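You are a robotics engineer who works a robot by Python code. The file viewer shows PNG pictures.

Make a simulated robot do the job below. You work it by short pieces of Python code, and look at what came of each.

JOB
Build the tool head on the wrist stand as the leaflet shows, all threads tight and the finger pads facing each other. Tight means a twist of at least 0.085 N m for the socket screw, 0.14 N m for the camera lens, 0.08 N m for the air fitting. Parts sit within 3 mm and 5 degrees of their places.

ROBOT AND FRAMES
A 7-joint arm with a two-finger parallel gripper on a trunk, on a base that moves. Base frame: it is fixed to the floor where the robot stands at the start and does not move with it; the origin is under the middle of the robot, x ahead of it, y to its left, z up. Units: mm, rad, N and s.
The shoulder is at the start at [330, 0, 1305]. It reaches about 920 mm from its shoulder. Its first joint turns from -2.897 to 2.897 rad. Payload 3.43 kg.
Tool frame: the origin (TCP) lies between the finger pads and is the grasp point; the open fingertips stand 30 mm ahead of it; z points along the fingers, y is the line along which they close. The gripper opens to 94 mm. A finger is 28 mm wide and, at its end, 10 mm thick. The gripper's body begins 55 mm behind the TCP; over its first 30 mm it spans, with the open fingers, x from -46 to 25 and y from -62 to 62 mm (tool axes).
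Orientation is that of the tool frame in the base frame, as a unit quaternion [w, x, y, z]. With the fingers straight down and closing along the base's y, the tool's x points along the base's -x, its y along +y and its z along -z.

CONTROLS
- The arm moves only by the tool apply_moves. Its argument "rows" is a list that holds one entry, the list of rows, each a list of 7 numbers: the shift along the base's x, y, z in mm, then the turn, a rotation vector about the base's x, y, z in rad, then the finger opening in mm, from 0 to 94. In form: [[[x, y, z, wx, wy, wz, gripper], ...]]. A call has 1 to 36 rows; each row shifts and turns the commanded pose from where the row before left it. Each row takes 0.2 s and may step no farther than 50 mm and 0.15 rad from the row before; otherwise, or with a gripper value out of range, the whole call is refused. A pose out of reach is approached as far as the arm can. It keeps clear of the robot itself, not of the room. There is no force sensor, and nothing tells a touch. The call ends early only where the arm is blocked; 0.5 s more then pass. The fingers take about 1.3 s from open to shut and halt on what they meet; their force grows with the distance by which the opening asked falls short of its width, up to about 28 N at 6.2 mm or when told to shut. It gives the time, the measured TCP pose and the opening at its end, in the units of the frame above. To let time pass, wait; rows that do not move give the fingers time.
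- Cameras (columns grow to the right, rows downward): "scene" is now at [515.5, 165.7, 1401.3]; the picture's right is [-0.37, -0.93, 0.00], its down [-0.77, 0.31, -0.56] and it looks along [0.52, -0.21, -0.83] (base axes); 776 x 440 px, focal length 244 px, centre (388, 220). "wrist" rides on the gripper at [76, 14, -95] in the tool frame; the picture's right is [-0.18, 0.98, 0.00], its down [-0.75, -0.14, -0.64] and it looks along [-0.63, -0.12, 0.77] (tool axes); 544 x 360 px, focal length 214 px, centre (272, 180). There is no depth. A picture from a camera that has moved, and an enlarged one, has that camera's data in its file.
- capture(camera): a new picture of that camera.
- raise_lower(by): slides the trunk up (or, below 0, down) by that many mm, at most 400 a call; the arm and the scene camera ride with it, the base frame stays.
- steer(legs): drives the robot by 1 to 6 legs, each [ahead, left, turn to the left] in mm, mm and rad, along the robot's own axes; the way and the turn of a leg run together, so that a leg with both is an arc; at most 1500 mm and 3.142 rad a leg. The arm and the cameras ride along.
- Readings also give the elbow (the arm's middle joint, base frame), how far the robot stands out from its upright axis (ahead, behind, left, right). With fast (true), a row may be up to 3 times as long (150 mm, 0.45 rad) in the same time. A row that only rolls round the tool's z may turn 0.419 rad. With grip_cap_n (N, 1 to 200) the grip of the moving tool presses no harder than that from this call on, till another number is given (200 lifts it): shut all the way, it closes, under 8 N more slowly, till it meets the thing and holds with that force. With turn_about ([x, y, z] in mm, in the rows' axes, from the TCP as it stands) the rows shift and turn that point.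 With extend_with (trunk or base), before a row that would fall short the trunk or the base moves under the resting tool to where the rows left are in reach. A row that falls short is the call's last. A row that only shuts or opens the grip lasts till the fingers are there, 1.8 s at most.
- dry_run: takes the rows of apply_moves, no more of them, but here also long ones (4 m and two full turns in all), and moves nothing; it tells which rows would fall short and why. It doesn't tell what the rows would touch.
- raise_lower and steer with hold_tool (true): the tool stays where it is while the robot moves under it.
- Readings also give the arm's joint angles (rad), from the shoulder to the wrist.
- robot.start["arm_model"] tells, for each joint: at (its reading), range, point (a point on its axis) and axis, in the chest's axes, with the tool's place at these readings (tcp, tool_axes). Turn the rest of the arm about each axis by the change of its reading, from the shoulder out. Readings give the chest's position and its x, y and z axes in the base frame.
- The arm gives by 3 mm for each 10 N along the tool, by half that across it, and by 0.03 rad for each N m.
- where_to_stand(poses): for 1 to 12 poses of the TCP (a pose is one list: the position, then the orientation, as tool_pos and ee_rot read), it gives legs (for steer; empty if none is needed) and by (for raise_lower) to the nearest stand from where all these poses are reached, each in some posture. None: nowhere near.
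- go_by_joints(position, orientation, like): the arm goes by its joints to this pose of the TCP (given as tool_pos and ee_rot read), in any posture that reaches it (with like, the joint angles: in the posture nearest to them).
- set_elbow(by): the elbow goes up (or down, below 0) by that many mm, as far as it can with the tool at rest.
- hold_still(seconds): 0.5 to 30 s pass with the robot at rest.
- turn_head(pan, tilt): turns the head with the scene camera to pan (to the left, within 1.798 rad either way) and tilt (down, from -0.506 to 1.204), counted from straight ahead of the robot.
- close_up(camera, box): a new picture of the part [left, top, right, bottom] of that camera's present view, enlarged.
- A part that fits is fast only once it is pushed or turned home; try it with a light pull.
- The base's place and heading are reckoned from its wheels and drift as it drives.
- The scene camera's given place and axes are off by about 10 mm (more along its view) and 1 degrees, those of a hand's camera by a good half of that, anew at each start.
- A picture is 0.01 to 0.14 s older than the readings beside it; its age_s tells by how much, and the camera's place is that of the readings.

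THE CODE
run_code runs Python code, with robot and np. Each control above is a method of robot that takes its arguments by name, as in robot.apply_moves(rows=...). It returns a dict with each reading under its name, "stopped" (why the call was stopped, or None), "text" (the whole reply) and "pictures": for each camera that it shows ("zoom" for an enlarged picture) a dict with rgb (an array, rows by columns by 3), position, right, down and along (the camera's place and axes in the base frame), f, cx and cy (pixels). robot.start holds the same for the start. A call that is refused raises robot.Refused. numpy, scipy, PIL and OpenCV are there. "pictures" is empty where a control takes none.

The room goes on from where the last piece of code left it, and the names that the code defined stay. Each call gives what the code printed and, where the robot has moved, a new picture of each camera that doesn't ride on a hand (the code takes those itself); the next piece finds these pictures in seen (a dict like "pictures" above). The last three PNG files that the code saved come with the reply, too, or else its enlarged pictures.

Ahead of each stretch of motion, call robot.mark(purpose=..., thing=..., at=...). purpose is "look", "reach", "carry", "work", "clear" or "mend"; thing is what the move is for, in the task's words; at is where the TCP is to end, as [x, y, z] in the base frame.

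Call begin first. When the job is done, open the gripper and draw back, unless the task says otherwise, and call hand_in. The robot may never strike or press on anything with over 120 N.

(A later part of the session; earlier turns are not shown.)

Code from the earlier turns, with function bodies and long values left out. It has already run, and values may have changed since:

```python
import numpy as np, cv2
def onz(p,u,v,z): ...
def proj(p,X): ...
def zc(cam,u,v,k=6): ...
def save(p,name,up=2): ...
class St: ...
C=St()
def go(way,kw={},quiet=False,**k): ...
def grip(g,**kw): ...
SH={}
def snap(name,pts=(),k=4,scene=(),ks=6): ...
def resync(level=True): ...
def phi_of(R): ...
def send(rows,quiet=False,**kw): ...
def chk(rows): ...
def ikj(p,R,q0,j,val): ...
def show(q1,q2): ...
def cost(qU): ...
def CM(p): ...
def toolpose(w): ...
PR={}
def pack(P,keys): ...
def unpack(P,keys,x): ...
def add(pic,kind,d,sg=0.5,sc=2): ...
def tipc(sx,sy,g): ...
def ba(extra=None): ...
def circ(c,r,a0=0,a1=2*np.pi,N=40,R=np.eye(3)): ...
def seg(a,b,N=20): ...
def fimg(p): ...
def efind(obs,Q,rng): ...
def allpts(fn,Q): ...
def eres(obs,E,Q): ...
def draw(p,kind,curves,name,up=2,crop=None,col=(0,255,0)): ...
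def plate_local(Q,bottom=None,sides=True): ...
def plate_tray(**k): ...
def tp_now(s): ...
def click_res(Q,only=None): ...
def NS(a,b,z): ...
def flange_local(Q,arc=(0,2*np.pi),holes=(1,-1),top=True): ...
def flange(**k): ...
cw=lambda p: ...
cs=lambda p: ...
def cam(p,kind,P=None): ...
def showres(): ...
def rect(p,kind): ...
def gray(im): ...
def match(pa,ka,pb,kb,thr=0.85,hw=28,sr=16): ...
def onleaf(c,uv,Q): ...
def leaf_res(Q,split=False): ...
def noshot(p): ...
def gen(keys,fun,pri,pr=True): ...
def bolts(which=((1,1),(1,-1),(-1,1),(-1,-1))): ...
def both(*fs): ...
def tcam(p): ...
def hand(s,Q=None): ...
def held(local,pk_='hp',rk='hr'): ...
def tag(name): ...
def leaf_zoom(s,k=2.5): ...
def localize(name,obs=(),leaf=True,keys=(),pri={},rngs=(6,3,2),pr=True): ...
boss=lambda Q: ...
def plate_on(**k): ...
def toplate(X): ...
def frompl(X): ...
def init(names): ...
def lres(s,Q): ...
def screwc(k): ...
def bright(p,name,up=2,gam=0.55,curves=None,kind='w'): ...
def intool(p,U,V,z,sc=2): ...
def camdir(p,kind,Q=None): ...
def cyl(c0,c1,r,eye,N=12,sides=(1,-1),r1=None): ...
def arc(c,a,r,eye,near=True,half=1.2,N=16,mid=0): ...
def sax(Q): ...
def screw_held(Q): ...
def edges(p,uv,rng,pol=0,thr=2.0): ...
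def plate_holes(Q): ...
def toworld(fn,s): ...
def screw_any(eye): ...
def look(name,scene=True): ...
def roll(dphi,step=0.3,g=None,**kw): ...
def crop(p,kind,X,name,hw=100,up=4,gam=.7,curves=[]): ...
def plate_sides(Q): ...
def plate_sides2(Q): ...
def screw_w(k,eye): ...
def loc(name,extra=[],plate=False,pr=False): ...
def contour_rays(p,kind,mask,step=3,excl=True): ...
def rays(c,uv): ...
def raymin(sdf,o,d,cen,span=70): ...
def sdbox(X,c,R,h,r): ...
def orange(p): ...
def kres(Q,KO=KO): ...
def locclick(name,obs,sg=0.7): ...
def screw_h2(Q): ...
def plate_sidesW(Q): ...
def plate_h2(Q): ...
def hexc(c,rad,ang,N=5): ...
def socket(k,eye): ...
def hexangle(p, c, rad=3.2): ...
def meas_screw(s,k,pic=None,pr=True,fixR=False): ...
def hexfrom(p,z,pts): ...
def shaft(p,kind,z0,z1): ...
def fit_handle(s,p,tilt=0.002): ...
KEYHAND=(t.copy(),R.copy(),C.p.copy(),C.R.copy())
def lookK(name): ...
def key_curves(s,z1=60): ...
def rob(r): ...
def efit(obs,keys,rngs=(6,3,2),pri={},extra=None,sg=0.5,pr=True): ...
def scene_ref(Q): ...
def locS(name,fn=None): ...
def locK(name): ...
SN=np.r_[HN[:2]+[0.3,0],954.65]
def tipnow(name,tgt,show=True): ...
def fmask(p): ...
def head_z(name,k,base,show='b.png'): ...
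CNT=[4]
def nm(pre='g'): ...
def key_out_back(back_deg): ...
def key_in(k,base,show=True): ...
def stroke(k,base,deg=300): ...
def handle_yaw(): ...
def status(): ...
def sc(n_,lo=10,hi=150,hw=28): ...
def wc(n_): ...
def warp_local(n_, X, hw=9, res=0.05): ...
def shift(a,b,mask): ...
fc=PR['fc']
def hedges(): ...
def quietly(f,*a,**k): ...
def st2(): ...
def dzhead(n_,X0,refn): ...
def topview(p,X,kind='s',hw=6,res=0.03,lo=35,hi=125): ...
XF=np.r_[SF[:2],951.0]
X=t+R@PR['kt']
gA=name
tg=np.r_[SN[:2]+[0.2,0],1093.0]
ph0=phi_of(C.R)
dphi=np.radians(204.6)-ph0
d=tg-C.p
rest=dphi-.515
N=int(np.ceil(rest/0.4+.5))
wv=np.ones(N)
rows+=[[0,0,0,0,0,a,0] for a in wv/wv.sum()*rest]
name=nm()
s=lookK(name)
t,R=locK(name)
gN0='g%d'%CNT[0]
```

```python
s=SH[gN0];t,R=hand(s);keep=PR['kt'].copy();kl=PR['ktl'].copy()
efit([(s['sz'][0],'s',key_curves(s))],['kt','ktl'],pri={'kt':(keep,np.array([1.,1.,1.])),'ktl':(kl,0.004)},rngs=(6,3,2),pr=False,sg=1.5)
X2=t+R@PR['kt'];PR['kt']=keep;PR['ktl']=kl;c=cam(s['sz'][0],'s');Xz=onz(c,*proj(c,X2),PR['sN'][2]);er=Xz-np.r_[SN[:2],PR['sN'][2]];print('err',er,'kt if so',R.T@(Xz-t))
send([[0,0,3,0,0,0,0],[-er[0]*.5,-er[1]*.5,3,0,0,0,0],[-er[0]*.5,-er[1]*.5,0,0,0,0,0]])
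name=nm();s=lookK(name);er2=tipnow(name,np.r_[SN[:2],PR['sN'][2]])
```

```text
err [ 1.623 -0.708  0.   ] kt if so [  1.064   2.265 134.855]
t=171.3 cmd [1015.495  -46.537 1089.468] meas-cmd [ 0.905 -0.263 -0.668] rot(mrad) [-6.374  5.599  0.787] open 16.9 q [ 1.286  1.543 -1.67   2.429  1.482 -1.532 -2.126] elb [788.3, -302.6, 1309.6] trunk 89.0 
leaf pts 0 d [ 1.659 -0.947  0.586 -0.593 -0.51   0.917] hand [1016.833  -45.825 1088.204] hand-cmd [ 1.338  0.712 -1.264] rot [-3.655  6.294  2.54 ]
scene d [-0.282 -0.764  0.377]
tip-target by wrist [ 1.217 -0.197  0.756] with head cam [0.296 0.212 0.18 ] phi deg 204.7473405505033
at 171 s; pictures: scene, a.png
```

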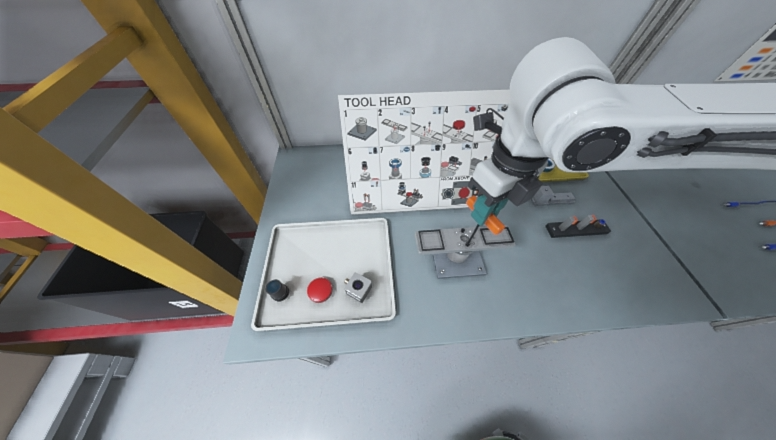

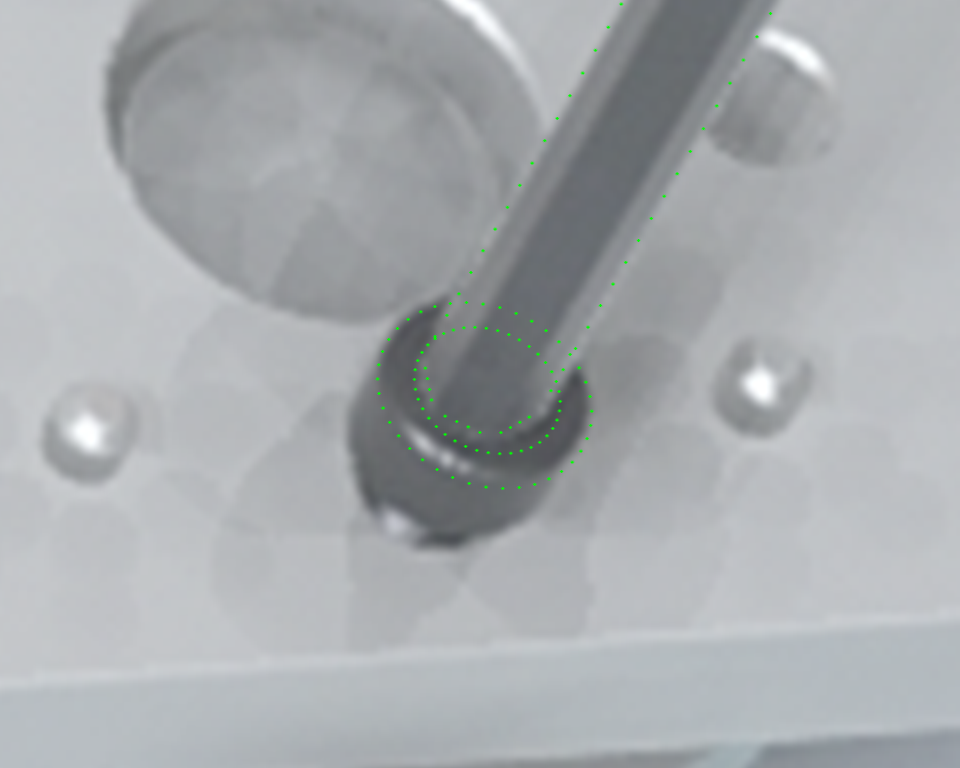

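```python
send([[-0.2,0,-1.5,0,0,0,0],[0,0,-2,0,0,0,0],[0,0,-1.2,0,0,0,0]])
name=nm();s=lookK(name);er2=tipnow(name,np.r_[SN[:2],PR['sN'][2]]);gN0=name
save(np.concatenate([wc('g14'),wc('g38'),wc(name)],1),'b.png',1)
```

```text
t=172.0 cmd [1015.295  -46.537 1084.768] meas-cmd [ 0.605 -1.363 -0.068] rot(mrad) [-2.512  7.854 -1.208] open 16.9 q [ 1.286  1.538 -1.677  2.424  1.477 -1.531 -2.129] elb [784.4, -302.5, 1314.7] trunk 89.0 
leaf pts 0 d [ 0.204 -0.14   0.386 -0.105 -0.495 -0.305] hand [1015.359  -46.594 1085.697] hand-cmd [ 0.065 -0.057  0.928] rot [-0.809  9.789  0.658]
scene d [-0.313 -0.784  0.311]
tip-target by wrist [-0.721 -0.581 -1.739] with head cam [-0.074  0.094 -1.886] phi deg 204.63579088961046
at 172 s; pictures: scene, a.png, b.png
```

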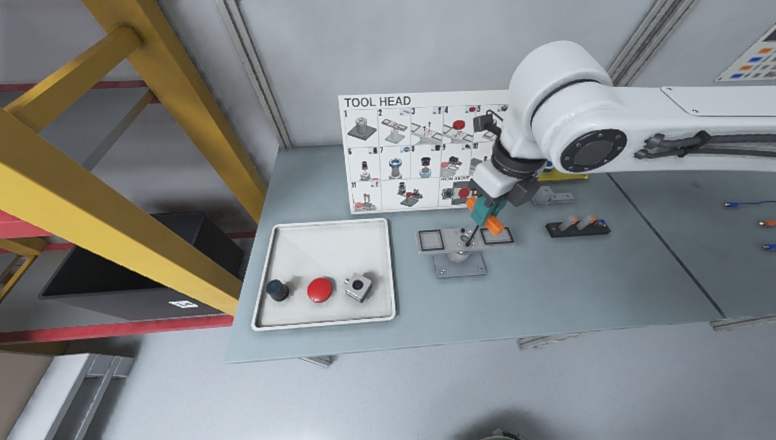

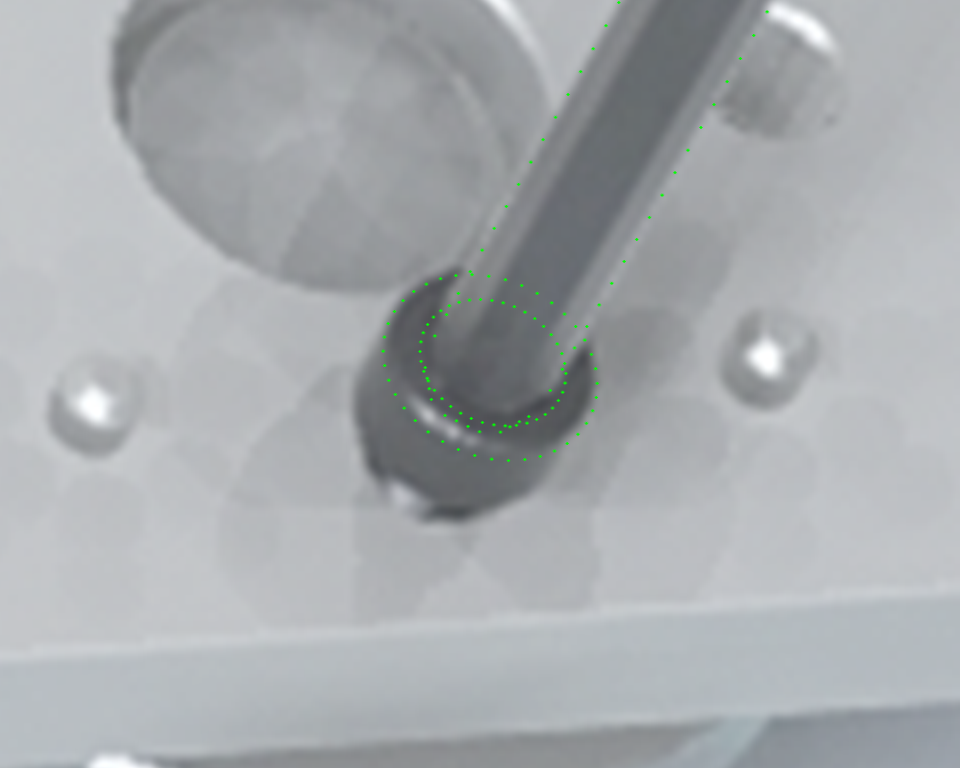

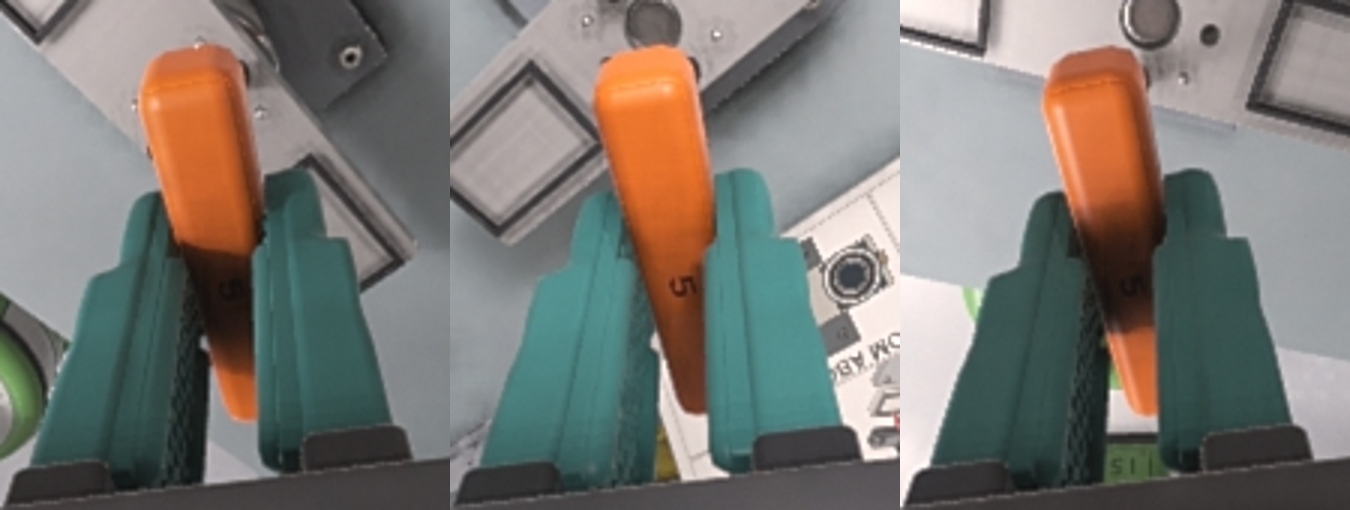

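```python
PR['kt']=np.array([0.0,0.8,133.6])
pinN=[np.r_[(fc+NS(-16,s_,0))[:2],947.5] for s_ in (16,-16)]
def dzN(n_,refn,z):
    X=np.r_[SN[:2],z-2.5];ref,upz=warp_local(refn,X);m=np.zeros_like(ref);m[205:300,50:300]=1
    sh=shift(ref,warp_local(n_,X)[0],m);ps=[shift(warp_local(refn,P,5)[0],warp_local(n_,P,5)[0],np.ones((200,200))) for P in pinN]
    return -(sh[1]-np.mean(ps,0)[1])/upz
def strokeN(deg):
    a='g%d'%CNT[0];z=PR['sN'][2];roll(-np.radians(deg),0.38);name=nm();lookK(name);t,R=quietly(locK,name);d=dzN(name,a,z);PR['sN'][2]+=d
    print('head moved %.2f -> %.2f above plate'%(d,PR['sN'][2]-944.7),'tip',t+R@PR['kt']-np.r_[SN[:2],PR['sN'][2]]);crop(SH[name]['sz'][0],'s',SN,'b.png',hw=50,up=8,gam=.6)
robot.mark(purpose='work',thing='near socket screw with the hex key',at=list(C.p))
strokeN(291.6)
```

```text
t=175.6 cmd [1015.295  -46.537 1084.768] meas-cmd [-1.495  0.137  0.432] rot(mrad) [-0.879  4.385 -3.289] open 16.9 q [ 1.295  1.34  -1.58   2.428  1.415 -1.742  2.941] elb [780.2, -292.9, 1242.3] trunk 89.0 
head moved -0.57 -> 9.35 above plate tip [ 0.894  0.543 -3.174]
at 176 s; pictures: scene, b.png
```

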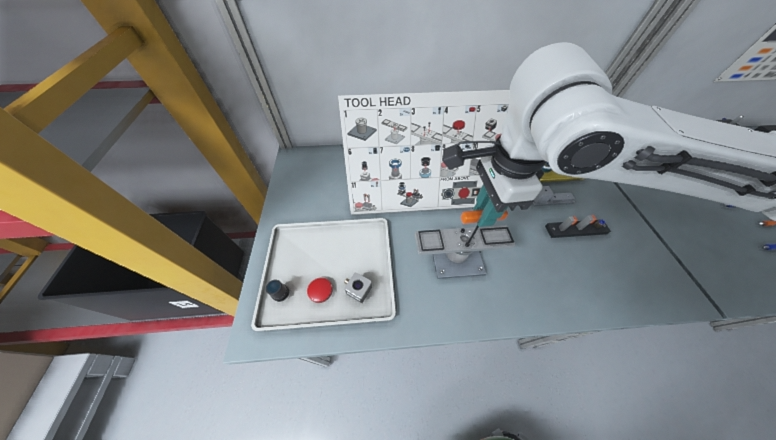

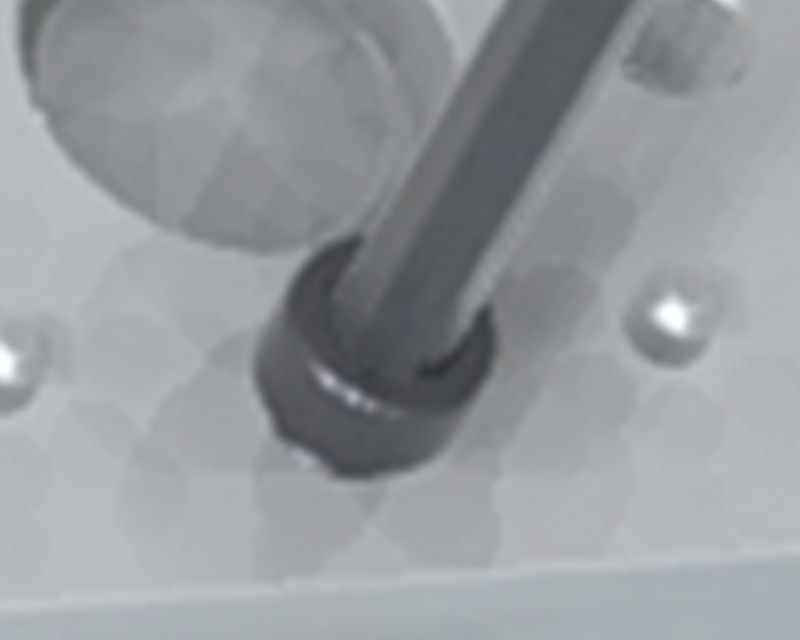

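```python
PR['sN'][2]=954.62-0.79
key_out_back(300);er=key_in('sN',SN);print(er)
```

```text
leaf pts 0 d [-0.206 -0.131  0.594  0.09  -0.162  1.097] hand [1014.513  -47.206 1091.29 ] hand-cmd [-0.782 -0.669 -0.478] rot [0.462 7.065 3.982]
scene d [-0.313 -0.853  0.256]
tip-target by wrist [-1.288 -1.28   3.864] with head cam [ 0.028 -0.084  3.682] phi deg 213.2295234899815
t=181.1 cmd [1015.295  -46.537 1083.887] meas-cmd [-0.795 -0.563  1.013] rot(mrad) [-0.825  5.945  3.087] open 16.9 q [ 1.29   1.531 -1.707  2.424  1.443 -1.513 -2.278] elb [784.7, -301.6, 1314.4] trunk 80.0 
leaf pts 0 d [ 0.486  0.548  1.245 -0.416 -1.557  0.389] hand [1015.281  -45.046 1085.72 ] hand-cmd [-0.014  1.491  1.834] rot [0.185 2.915 2.614]
scene d [-0.395 -0.81   0.184]
tip-target by wrist [ 0.034  0.84  -1.709] with head cam [-0.004  0.586 -1.611] phi deg 213.1488788054164
[-0.004  0.586 -1.611]
at 181 s; pictures: scene, a.png
```

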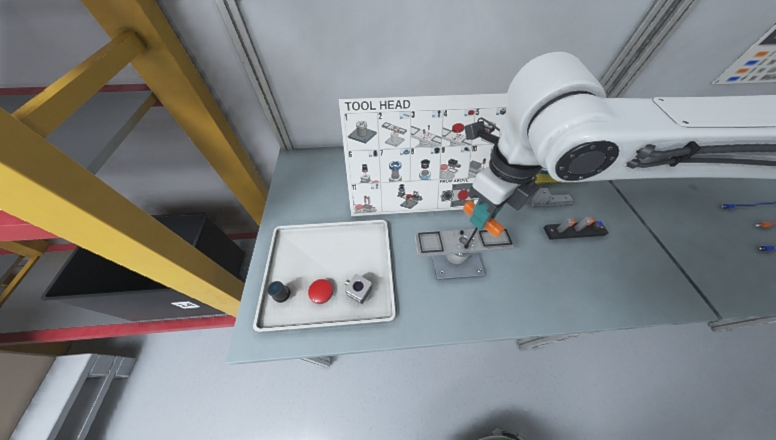

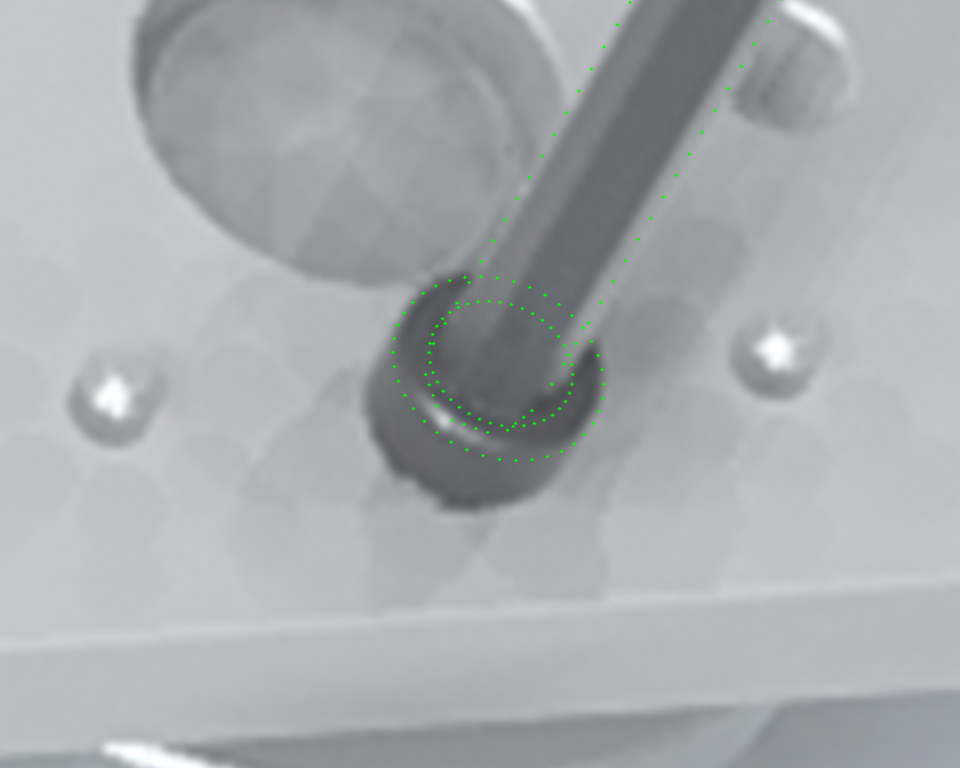

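```python
def strokeN(deg):
    a='g%d'%CNT[0];z=PR['sN'][2];roll(-np.radians(deg),0.38);name=nm();lookK(name);t,R=quietly(locK,name);d=dzN(name,a,z);PR['sN'][2]-=(deg-10)/360
    print('head moved %.2f; nominal %.2f above plate'%(d,PR['sN'][2]-944.7),'tip',t+R@PR['kt']-np.r_[SN[:2],PR['sN'][2]]);crop(SH[name]['sz'][0],'s',SN,'b.png',hw=50,up=8,gam=.6)
strokeN(300)
key_out_back(300);er=quietly(key_in,'sN',SN);print(er,C.p,C.r['tool_pos'])
if er[2]<-1: strokeN(300)
```

```text
t=184.6 cmd [1015.295  -46.537 1083.887] meas-cmd [-0.795  0.437 -0.087] rot(mrad) [-0.53   7.193 -0.482] open 16.9 q [ 1.295  1.326 -1.597  2.421  1.395 -1.742  2.93 ] elb [781.3, -293.5, 1244.9] trunk 80.0 
head moved -0.67; nominal 8.32 above plate tip [ 0.837  0.474 -3.009]
[ 0.51  -0.247 -2.185] [1015.558  -46.59  1082.864] [1014.9, -47.3, 1083.8]
t=193.3 cmd [1015.558  -46.59  1082.864] meas-cmd [-1.658 -0.21   0.036] rot(mrad) [ 0.699  5.615 -0.482] open 16.9 q [ 1.302  1.333 -1.628  2.419  1.375 -1.714  2.93 ] elb [780.3, -293.3, 1250.6] trunk 75.0 
head moved -0.87; nominal 7.52 above plate tip [ 0.985  0.231 -2.963]
at 193 s; pictures: scene, a.png, b.png
```

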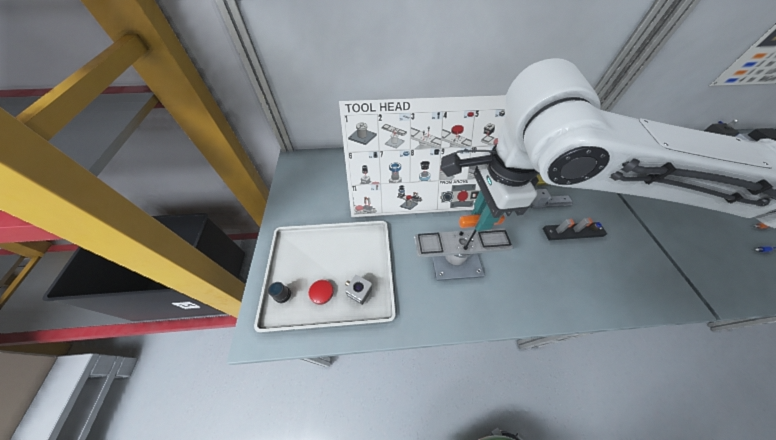

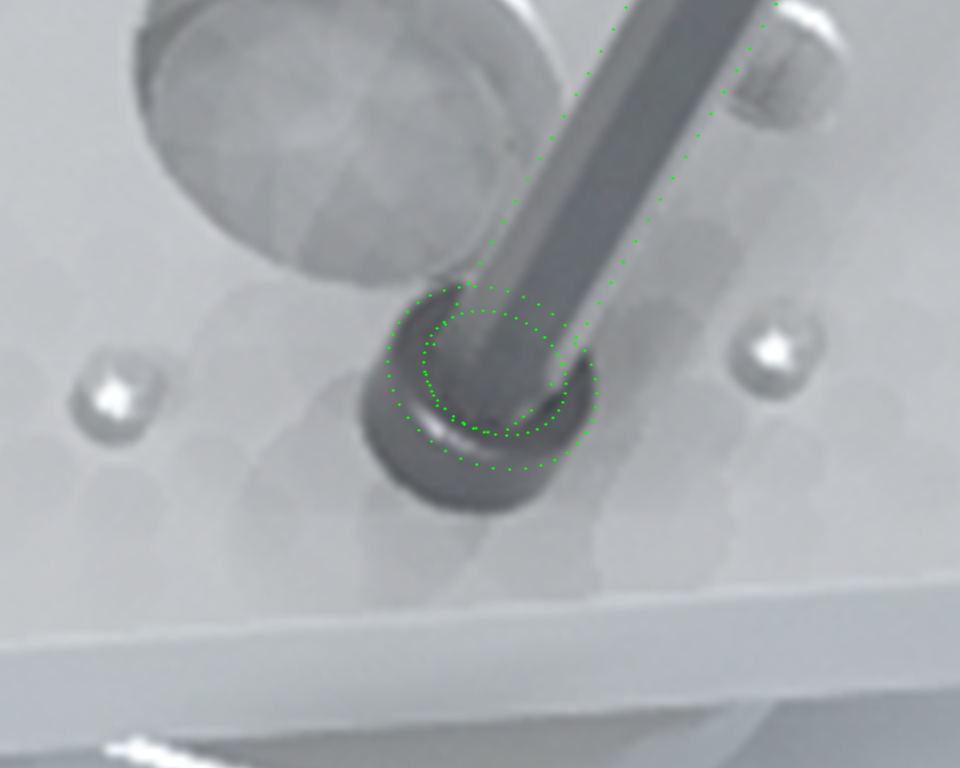

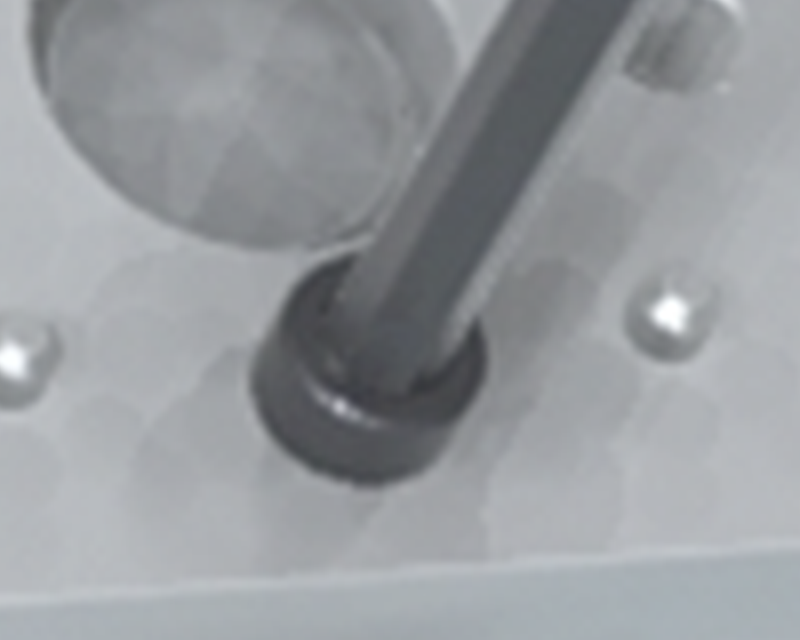

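```python
key_out_back(300);er=quietly(key_in,'sN',SN);print(er,C.p,C.r['tool_pos'])
if er[2]<-1:
    strokeN(300);keep=PR['sN'].copy();head_z('g%d'%CNT[0],'sN',SN,show=None);PR['sN']=keep
```

```text
[-0.043 -0.173 -2.724] [1015.898  -47.317 1081.492] [1015.4, -46.7, 1081.5]
t=201.9 cmd [1015.898  -47.317 1081.492] meas-cmd [-1.198  0.517 -0.292] rot(mrad) [5.432 9.298 3.902] open 16.9 q [ 1.302  1.272 -1.599  2.414  1.356 -1.777  2.911] elb [778.1, -288.1, 1229.7] trunk 75.0 
head moved -0.80; nominal 6.71 above plate tip [ 1.123  0.2   -3.107]
sN head top above plate 7.16 [-0.165]
at 202 s; pictures: scene, a.png, b.png
```

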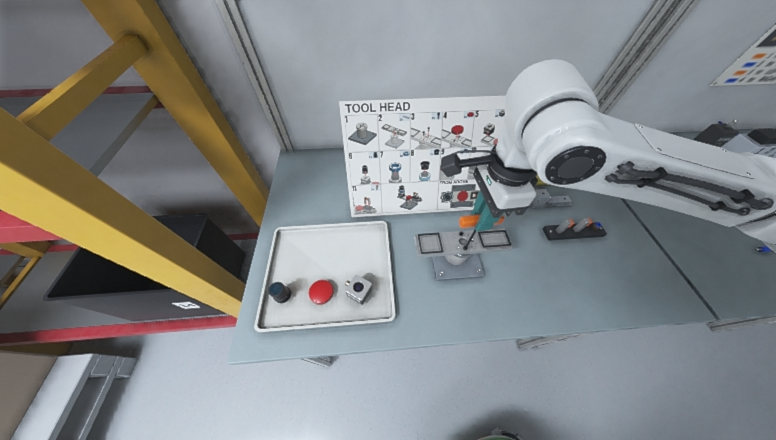

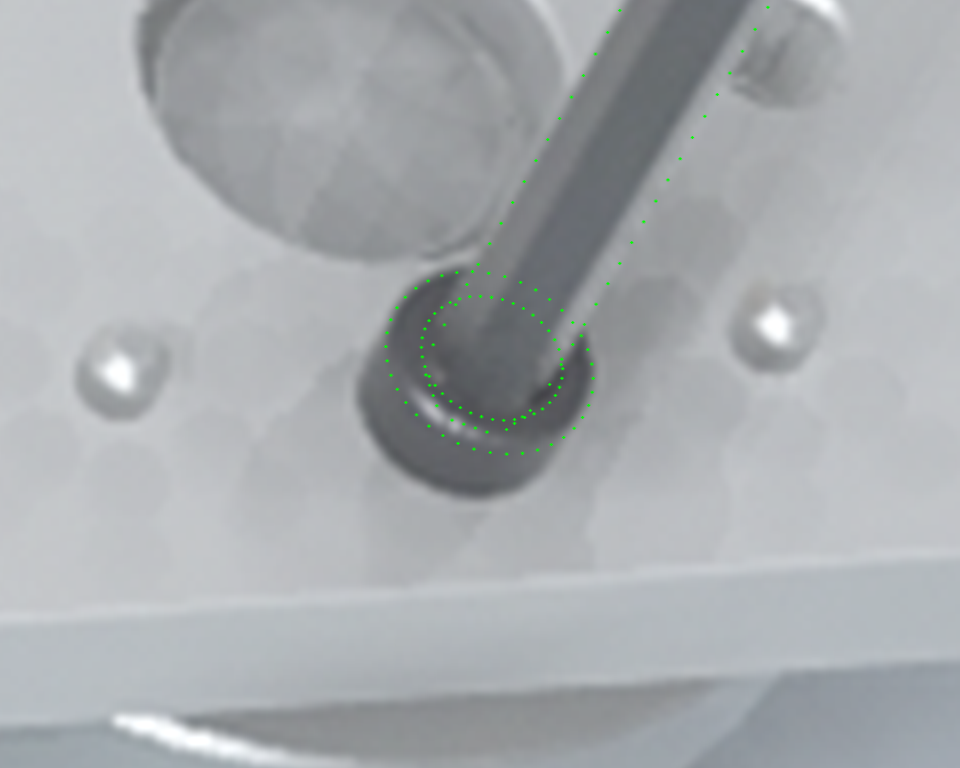

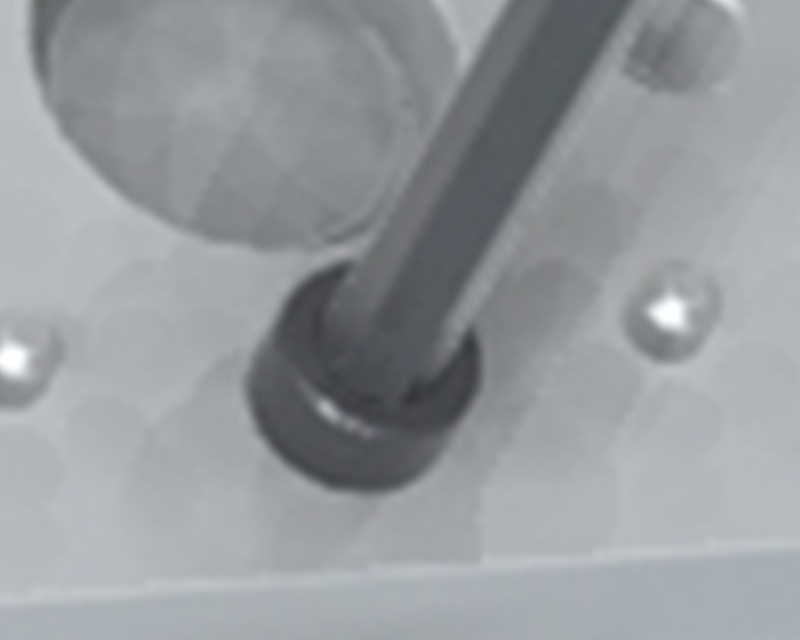

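```python
key_out_back(300);er=quietly(key_in,'sN',SN);print(er,C.p,C.r['tool_pos'])
if er[2]<-1:
    a='g%d'%CNT[0];L2=[];roll(-np.radians(300),0.38,grip_cap_n=6);quietly(st2);d=dzN(L2[0][0],a,PR['sN'][2]);PR['sN'][2]+=d;print('head moved',d)
    for l in L2: print(l[0],'phi %.0f open %.1f lagcam %.1f lagread %.1f'%l[1:5],np.round(l[5],2),np.round(l[6],1))
    save(wc(L2[0][0]),'b.png',1)
```

```text
[ 0.581 -0.432 -3.055] [1014.34   -46.256 1082.247] [1013.8, -45.9, 1082.3]
t=210.5 cmd [1014.34   -46.256 1082.247] meas-cmd [ 0.56  -0.244 -1.647] rot(mrad) [-3.686  4.734  6.71 ] open 17.4 q [ 1.309  1.251 -1.653  2.41   1.297 -1.761  2.899] elb [774.3, -285.9, 1235.0] trunk 59.0 
head moved -0.6449317917371463
g56 phi 273 open 17.4 lagcam 10.9 lagread 6.7 [159.24 340.62 148.57 352.  ] [ 1.4  0.5 -1.3]
at 210 s; pictures: scene, a.png, b.png
```

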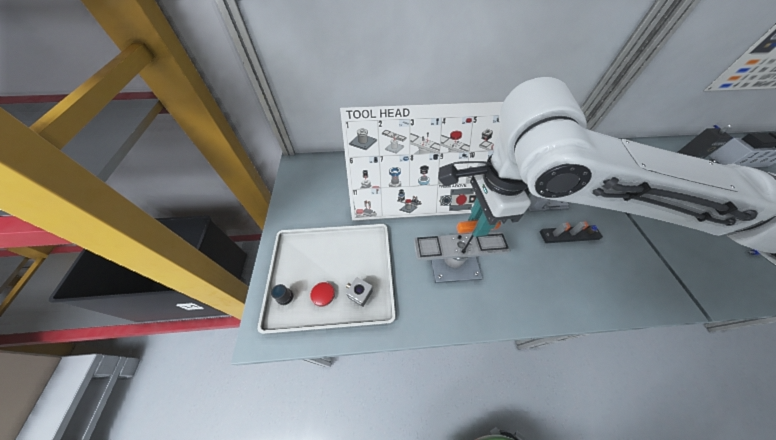

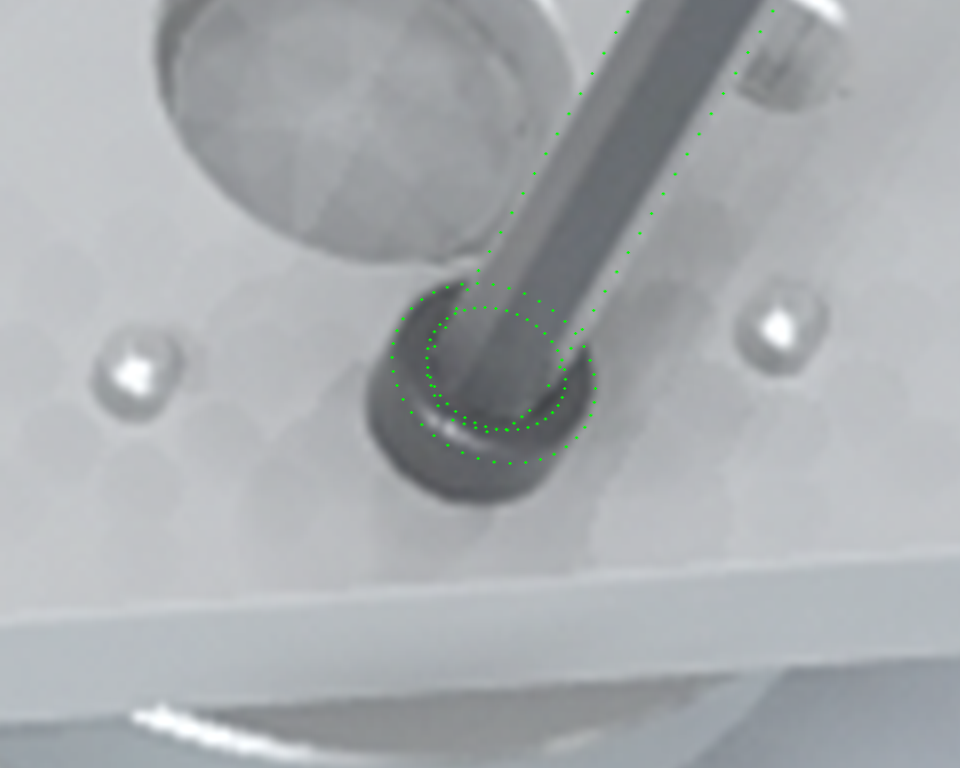

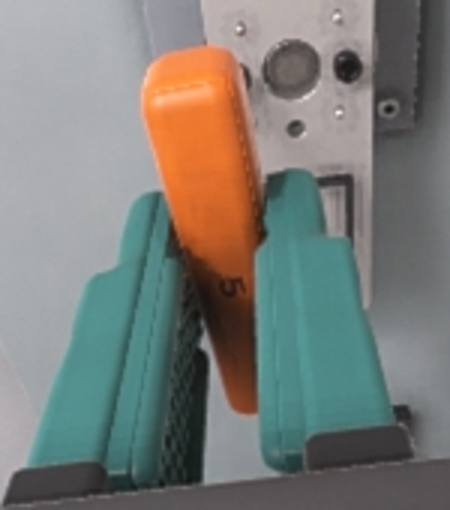

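```python
send([[0,0,0,0,0,np.radians(2.5),0]]*2,quiet=True,grip_cap_n=200)
send([[0,0,1.5,0,0,0,0],[0,0,3,0,0,0,0],[0,0,2.5,0,0,0,0]],quiet=True)
name=nm();s=lookK(name);er=tipnow(name,np.r_[SN[:2],PR['sN'][2]]);save(np.concatenate([wc('g56'),wc(name)],1),'b.png',1)
```

```text
leaf pts 46 d [ 1.779 -0.242 -0.293  1.205  1.206 -0.033] hand [1015.62   -45.791 1086.913] hand-cmd [ 1.28   0.466 -2.334] rot [-3.849  6.905  2.078]
scene d [-0.37  -0.673  0.162]
tip-target by wrist [0.413 0.199 2.532] with head cam [0.128 0.119 2.446] phi deg 278.1186656172556
at 212 s; pictures: scene, a.png, b.png
```

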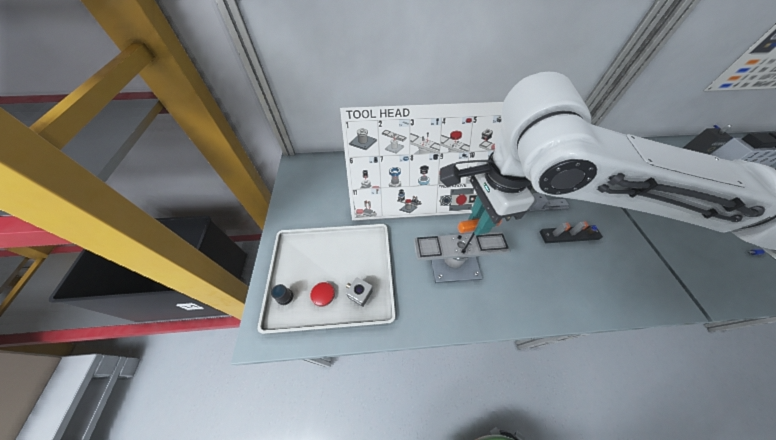

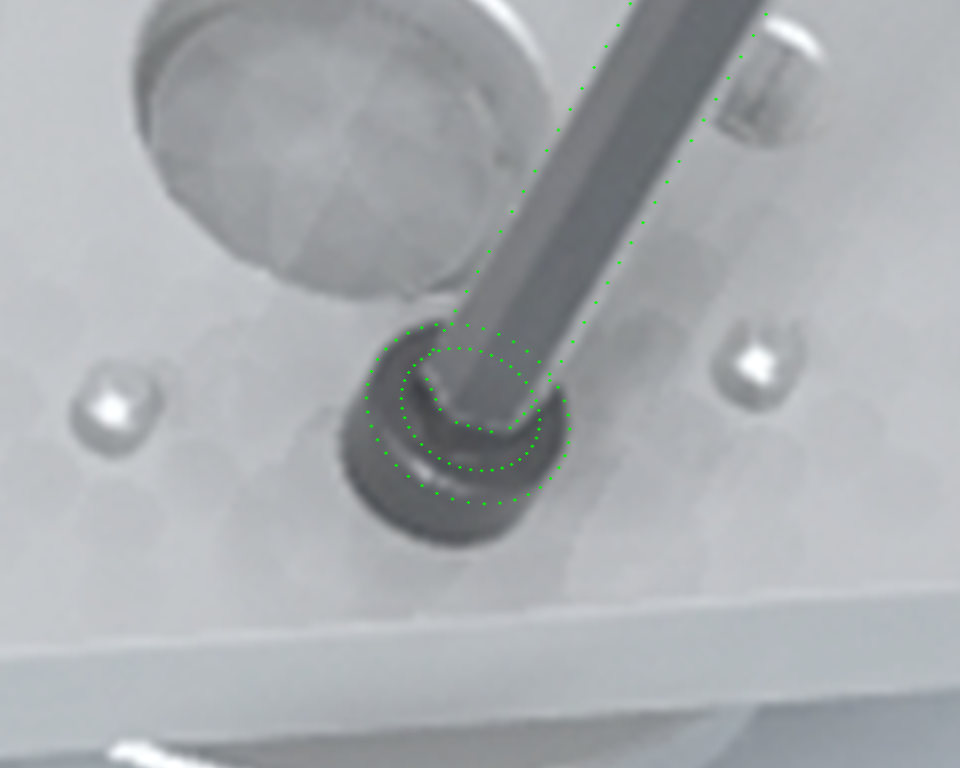

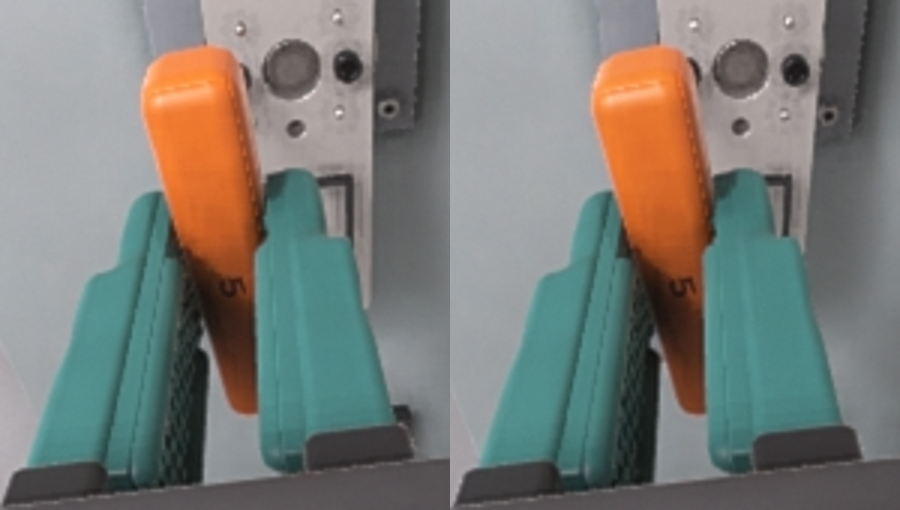

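```python
roll(np.radians(240),0.41,quiet=True);er=quietly(key_in,'sN',SN);print(er,C.p,C.r['tool_pos'])
if er[2]<-1.3:
    a='g%d'%CNT[0];L2=[];roll(-np.radians(150),0.3,grip_cap_n=8);quietly(st2);d=dzN(L2[0][0],a,PR['sN'][2]);PR['sN'][2]+=d;print('head moved',d)
    for l in L2: print(l[0],'phi %.0f open %.1f lagcam %.1f lagread %.1f'%l[1:5],np.round(l[5],2),np.round(l[6],1))
    save(wc(L2[0][0]),'b.png',1)
```

```text
[ 0.342 -0.397 -3.288] [1013.653  -46.05  1080.799] [1012.8, -45.8, 1081.1]
t=218.8 cmd [1013.653  -46.05  1080.799] meas-cmd [-0.753  0.15   0.401] rot(mrad) [-4.466 -5.658 20.384] open 23.6 q [ 1.302  1.454 -1.702  2.435  1.386 -1.576  1.283] elb [780.7, -303.8, 1291.1] trunk 75.0 
head moved -0.0034451851492082793
g60 phi 8 open 23.6 lagcam 18.0 lagread 20.4 [119.89 261.9   75.11 295.79] [-0.5  0.1 -0.5]
at 219 s; pictures: scene, a.png, b.png
```

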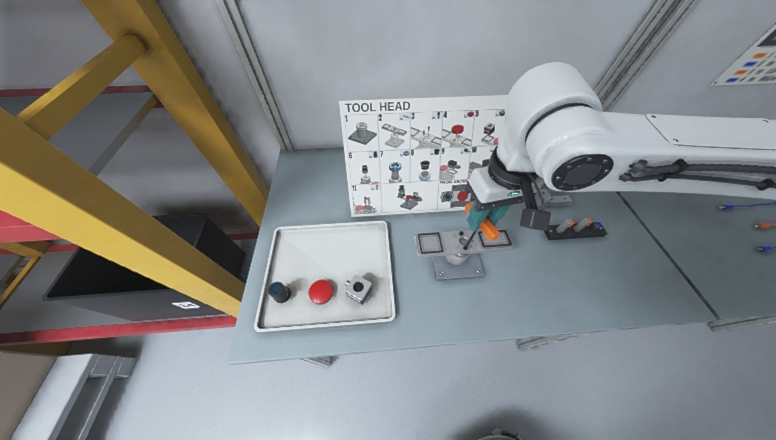

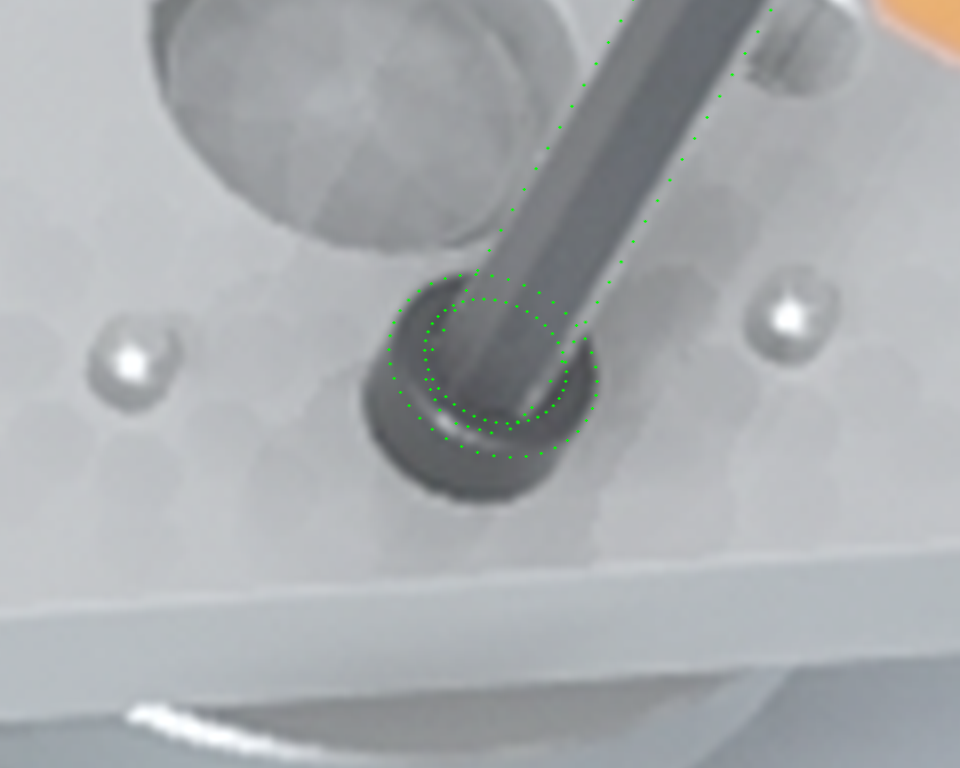

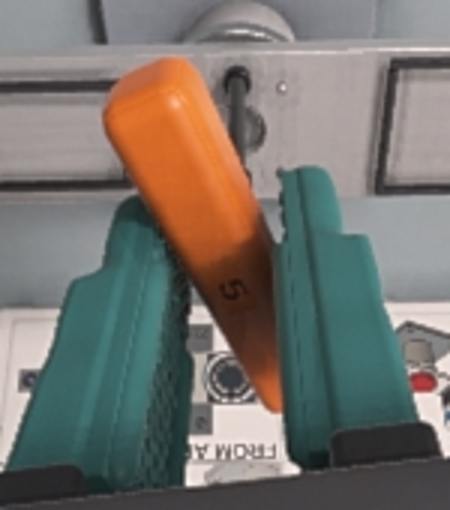

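```python
robot.mark(purpose='clear',thing='hex key out of the near screw',at=list(C.p+[0,0,13]))
roll(np.radians(19),0.12,quiet=True);print(C.r['opening'])
send([[0,0,0.7,0,0,0,0],[0,0,1.5,0,0,0,0],[0,0,3,0,0,0,0],[0,0,4.5,0,0,0,0],[0,0,3.3,0,0,0,0]],grip_cap_n=200)
name=nm();s=lookK(name);t,R=locK(name);gA=name
keep=PR['kt'].copy();efit([(s['sz'][0],'s',key_curves(s))],['kt','ktl'],pri={'kt':(keep,np.array([.7,.7,1.5])),'ktl':(PR['ktl'].copy(),0.006)},rngs=(8,4,2),pr=False,sg=1.5);print(PR['kt'],PR['ktl'])
crop(s['sz'][0],'s',t+R@PR['kt'],'a.png',hw=60,up=8,gam=.5,curves=key_curves(s)(PR))
print(KEYHAND);print([k for k in PR if not k.startswith('d_') and not k.startswith('ds_')])
HOLE=np.array([1100.8,-378,903.4]);p=zc('scene',*proj(cam(s['s'],'s'),HOLE),6);bright(p,'b.png',up=2,gam=.7)
```

```text
17.5
t=221.6 cmd [1013.653  -46.05  1093.799] meas-cmd [-0.553  1.05  -0.799] rot(mrad) [ 6.322 -3.473  1.086] open 16.9 q [ 1.299  1.477 -1.693  2.433  1.415 -1.557  0.967] elb [783.1, -304.4, 1307.3] trunk 69.0 
leaf pts 29 d [ 0.088 -1.176 -0.912  0.049  0.729  0.679] hand [1013.535  -45.448 1092.371] hand-cmd [-0.118  0.602 -1.428] rot [ 4.384 -4.322  2.022]
scene d [-0.354 -0.706  0.137]
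[ -1.479   0.467 131.188] [0.008 0.003]
(array([1100.116, -376.966,  995.441]), array([[-0.956,  0.292,  0.004],
       [ 0.292,  0.956, -0.003],
       [-0.005, -0.002, -1.   ]]), array([1100.416, -377.21 ,  996.997]), array([[-0.956,  0.293,  0.   ],
       [ 0.293,  0.956,  0.   ],
       [ 0.   , -0.   , -1.   ]]))
['wr', 'wt', 'sr', 'st', 'o0', 'pl_c', 'pl_pin', 'pl_far', 'pl_near', 'pl_fr1', 'pl_fr2', 'pl_fr3', 'cam_hole', 'cam_bot', 'cam_sens', 'lens_top', 'cap_top', 'st_near', 'st_boss', 'st_pin', 'st_b1', 'st_b2', 'st_b3', 'st_cb', 'st_ct', 'kh_hole', 'kh_c', 'kh_c2', 'kh_scr', 'kh_b', 'key5', 'keycorner', 's1', 's2', 's1h', 's2h', 'body_hole', 'body_c', 'body_b', 'hood', 'fa', 'fb', 'pc', 'pyaw', 'pR', 'pa', 'pb', 'pr1', 'pr2', 'pw', 'pt', 'fc', 'fyaw', 'fR', 'fr', 'fbr', 'fbh', 'fph', 'fpr', 'fa19', 'wf', 'sf', 'st_far', 'lp', 'fbo', 'fbz', 'fbor', 'hp', 'hr', 'pc2', 'pyaw2', 'rkR', 'rkL', 'fit_top', 'f2_top', 'f1_top', 'sR', 'sh', 'shole', 'sp', 'stl', 'sL', 'sF', 'kc', 'kr', 'kh', 'krad', 'hexR', 'sN', 'sFa', 'sNa', 'hh', 'shw', 'sho', 'hk', 'hkr', 'kt', 'ktl', 'kha', 'kR', 'hz', 'hxy']
at 222 s; pictures: scene, a.png, b.png
```

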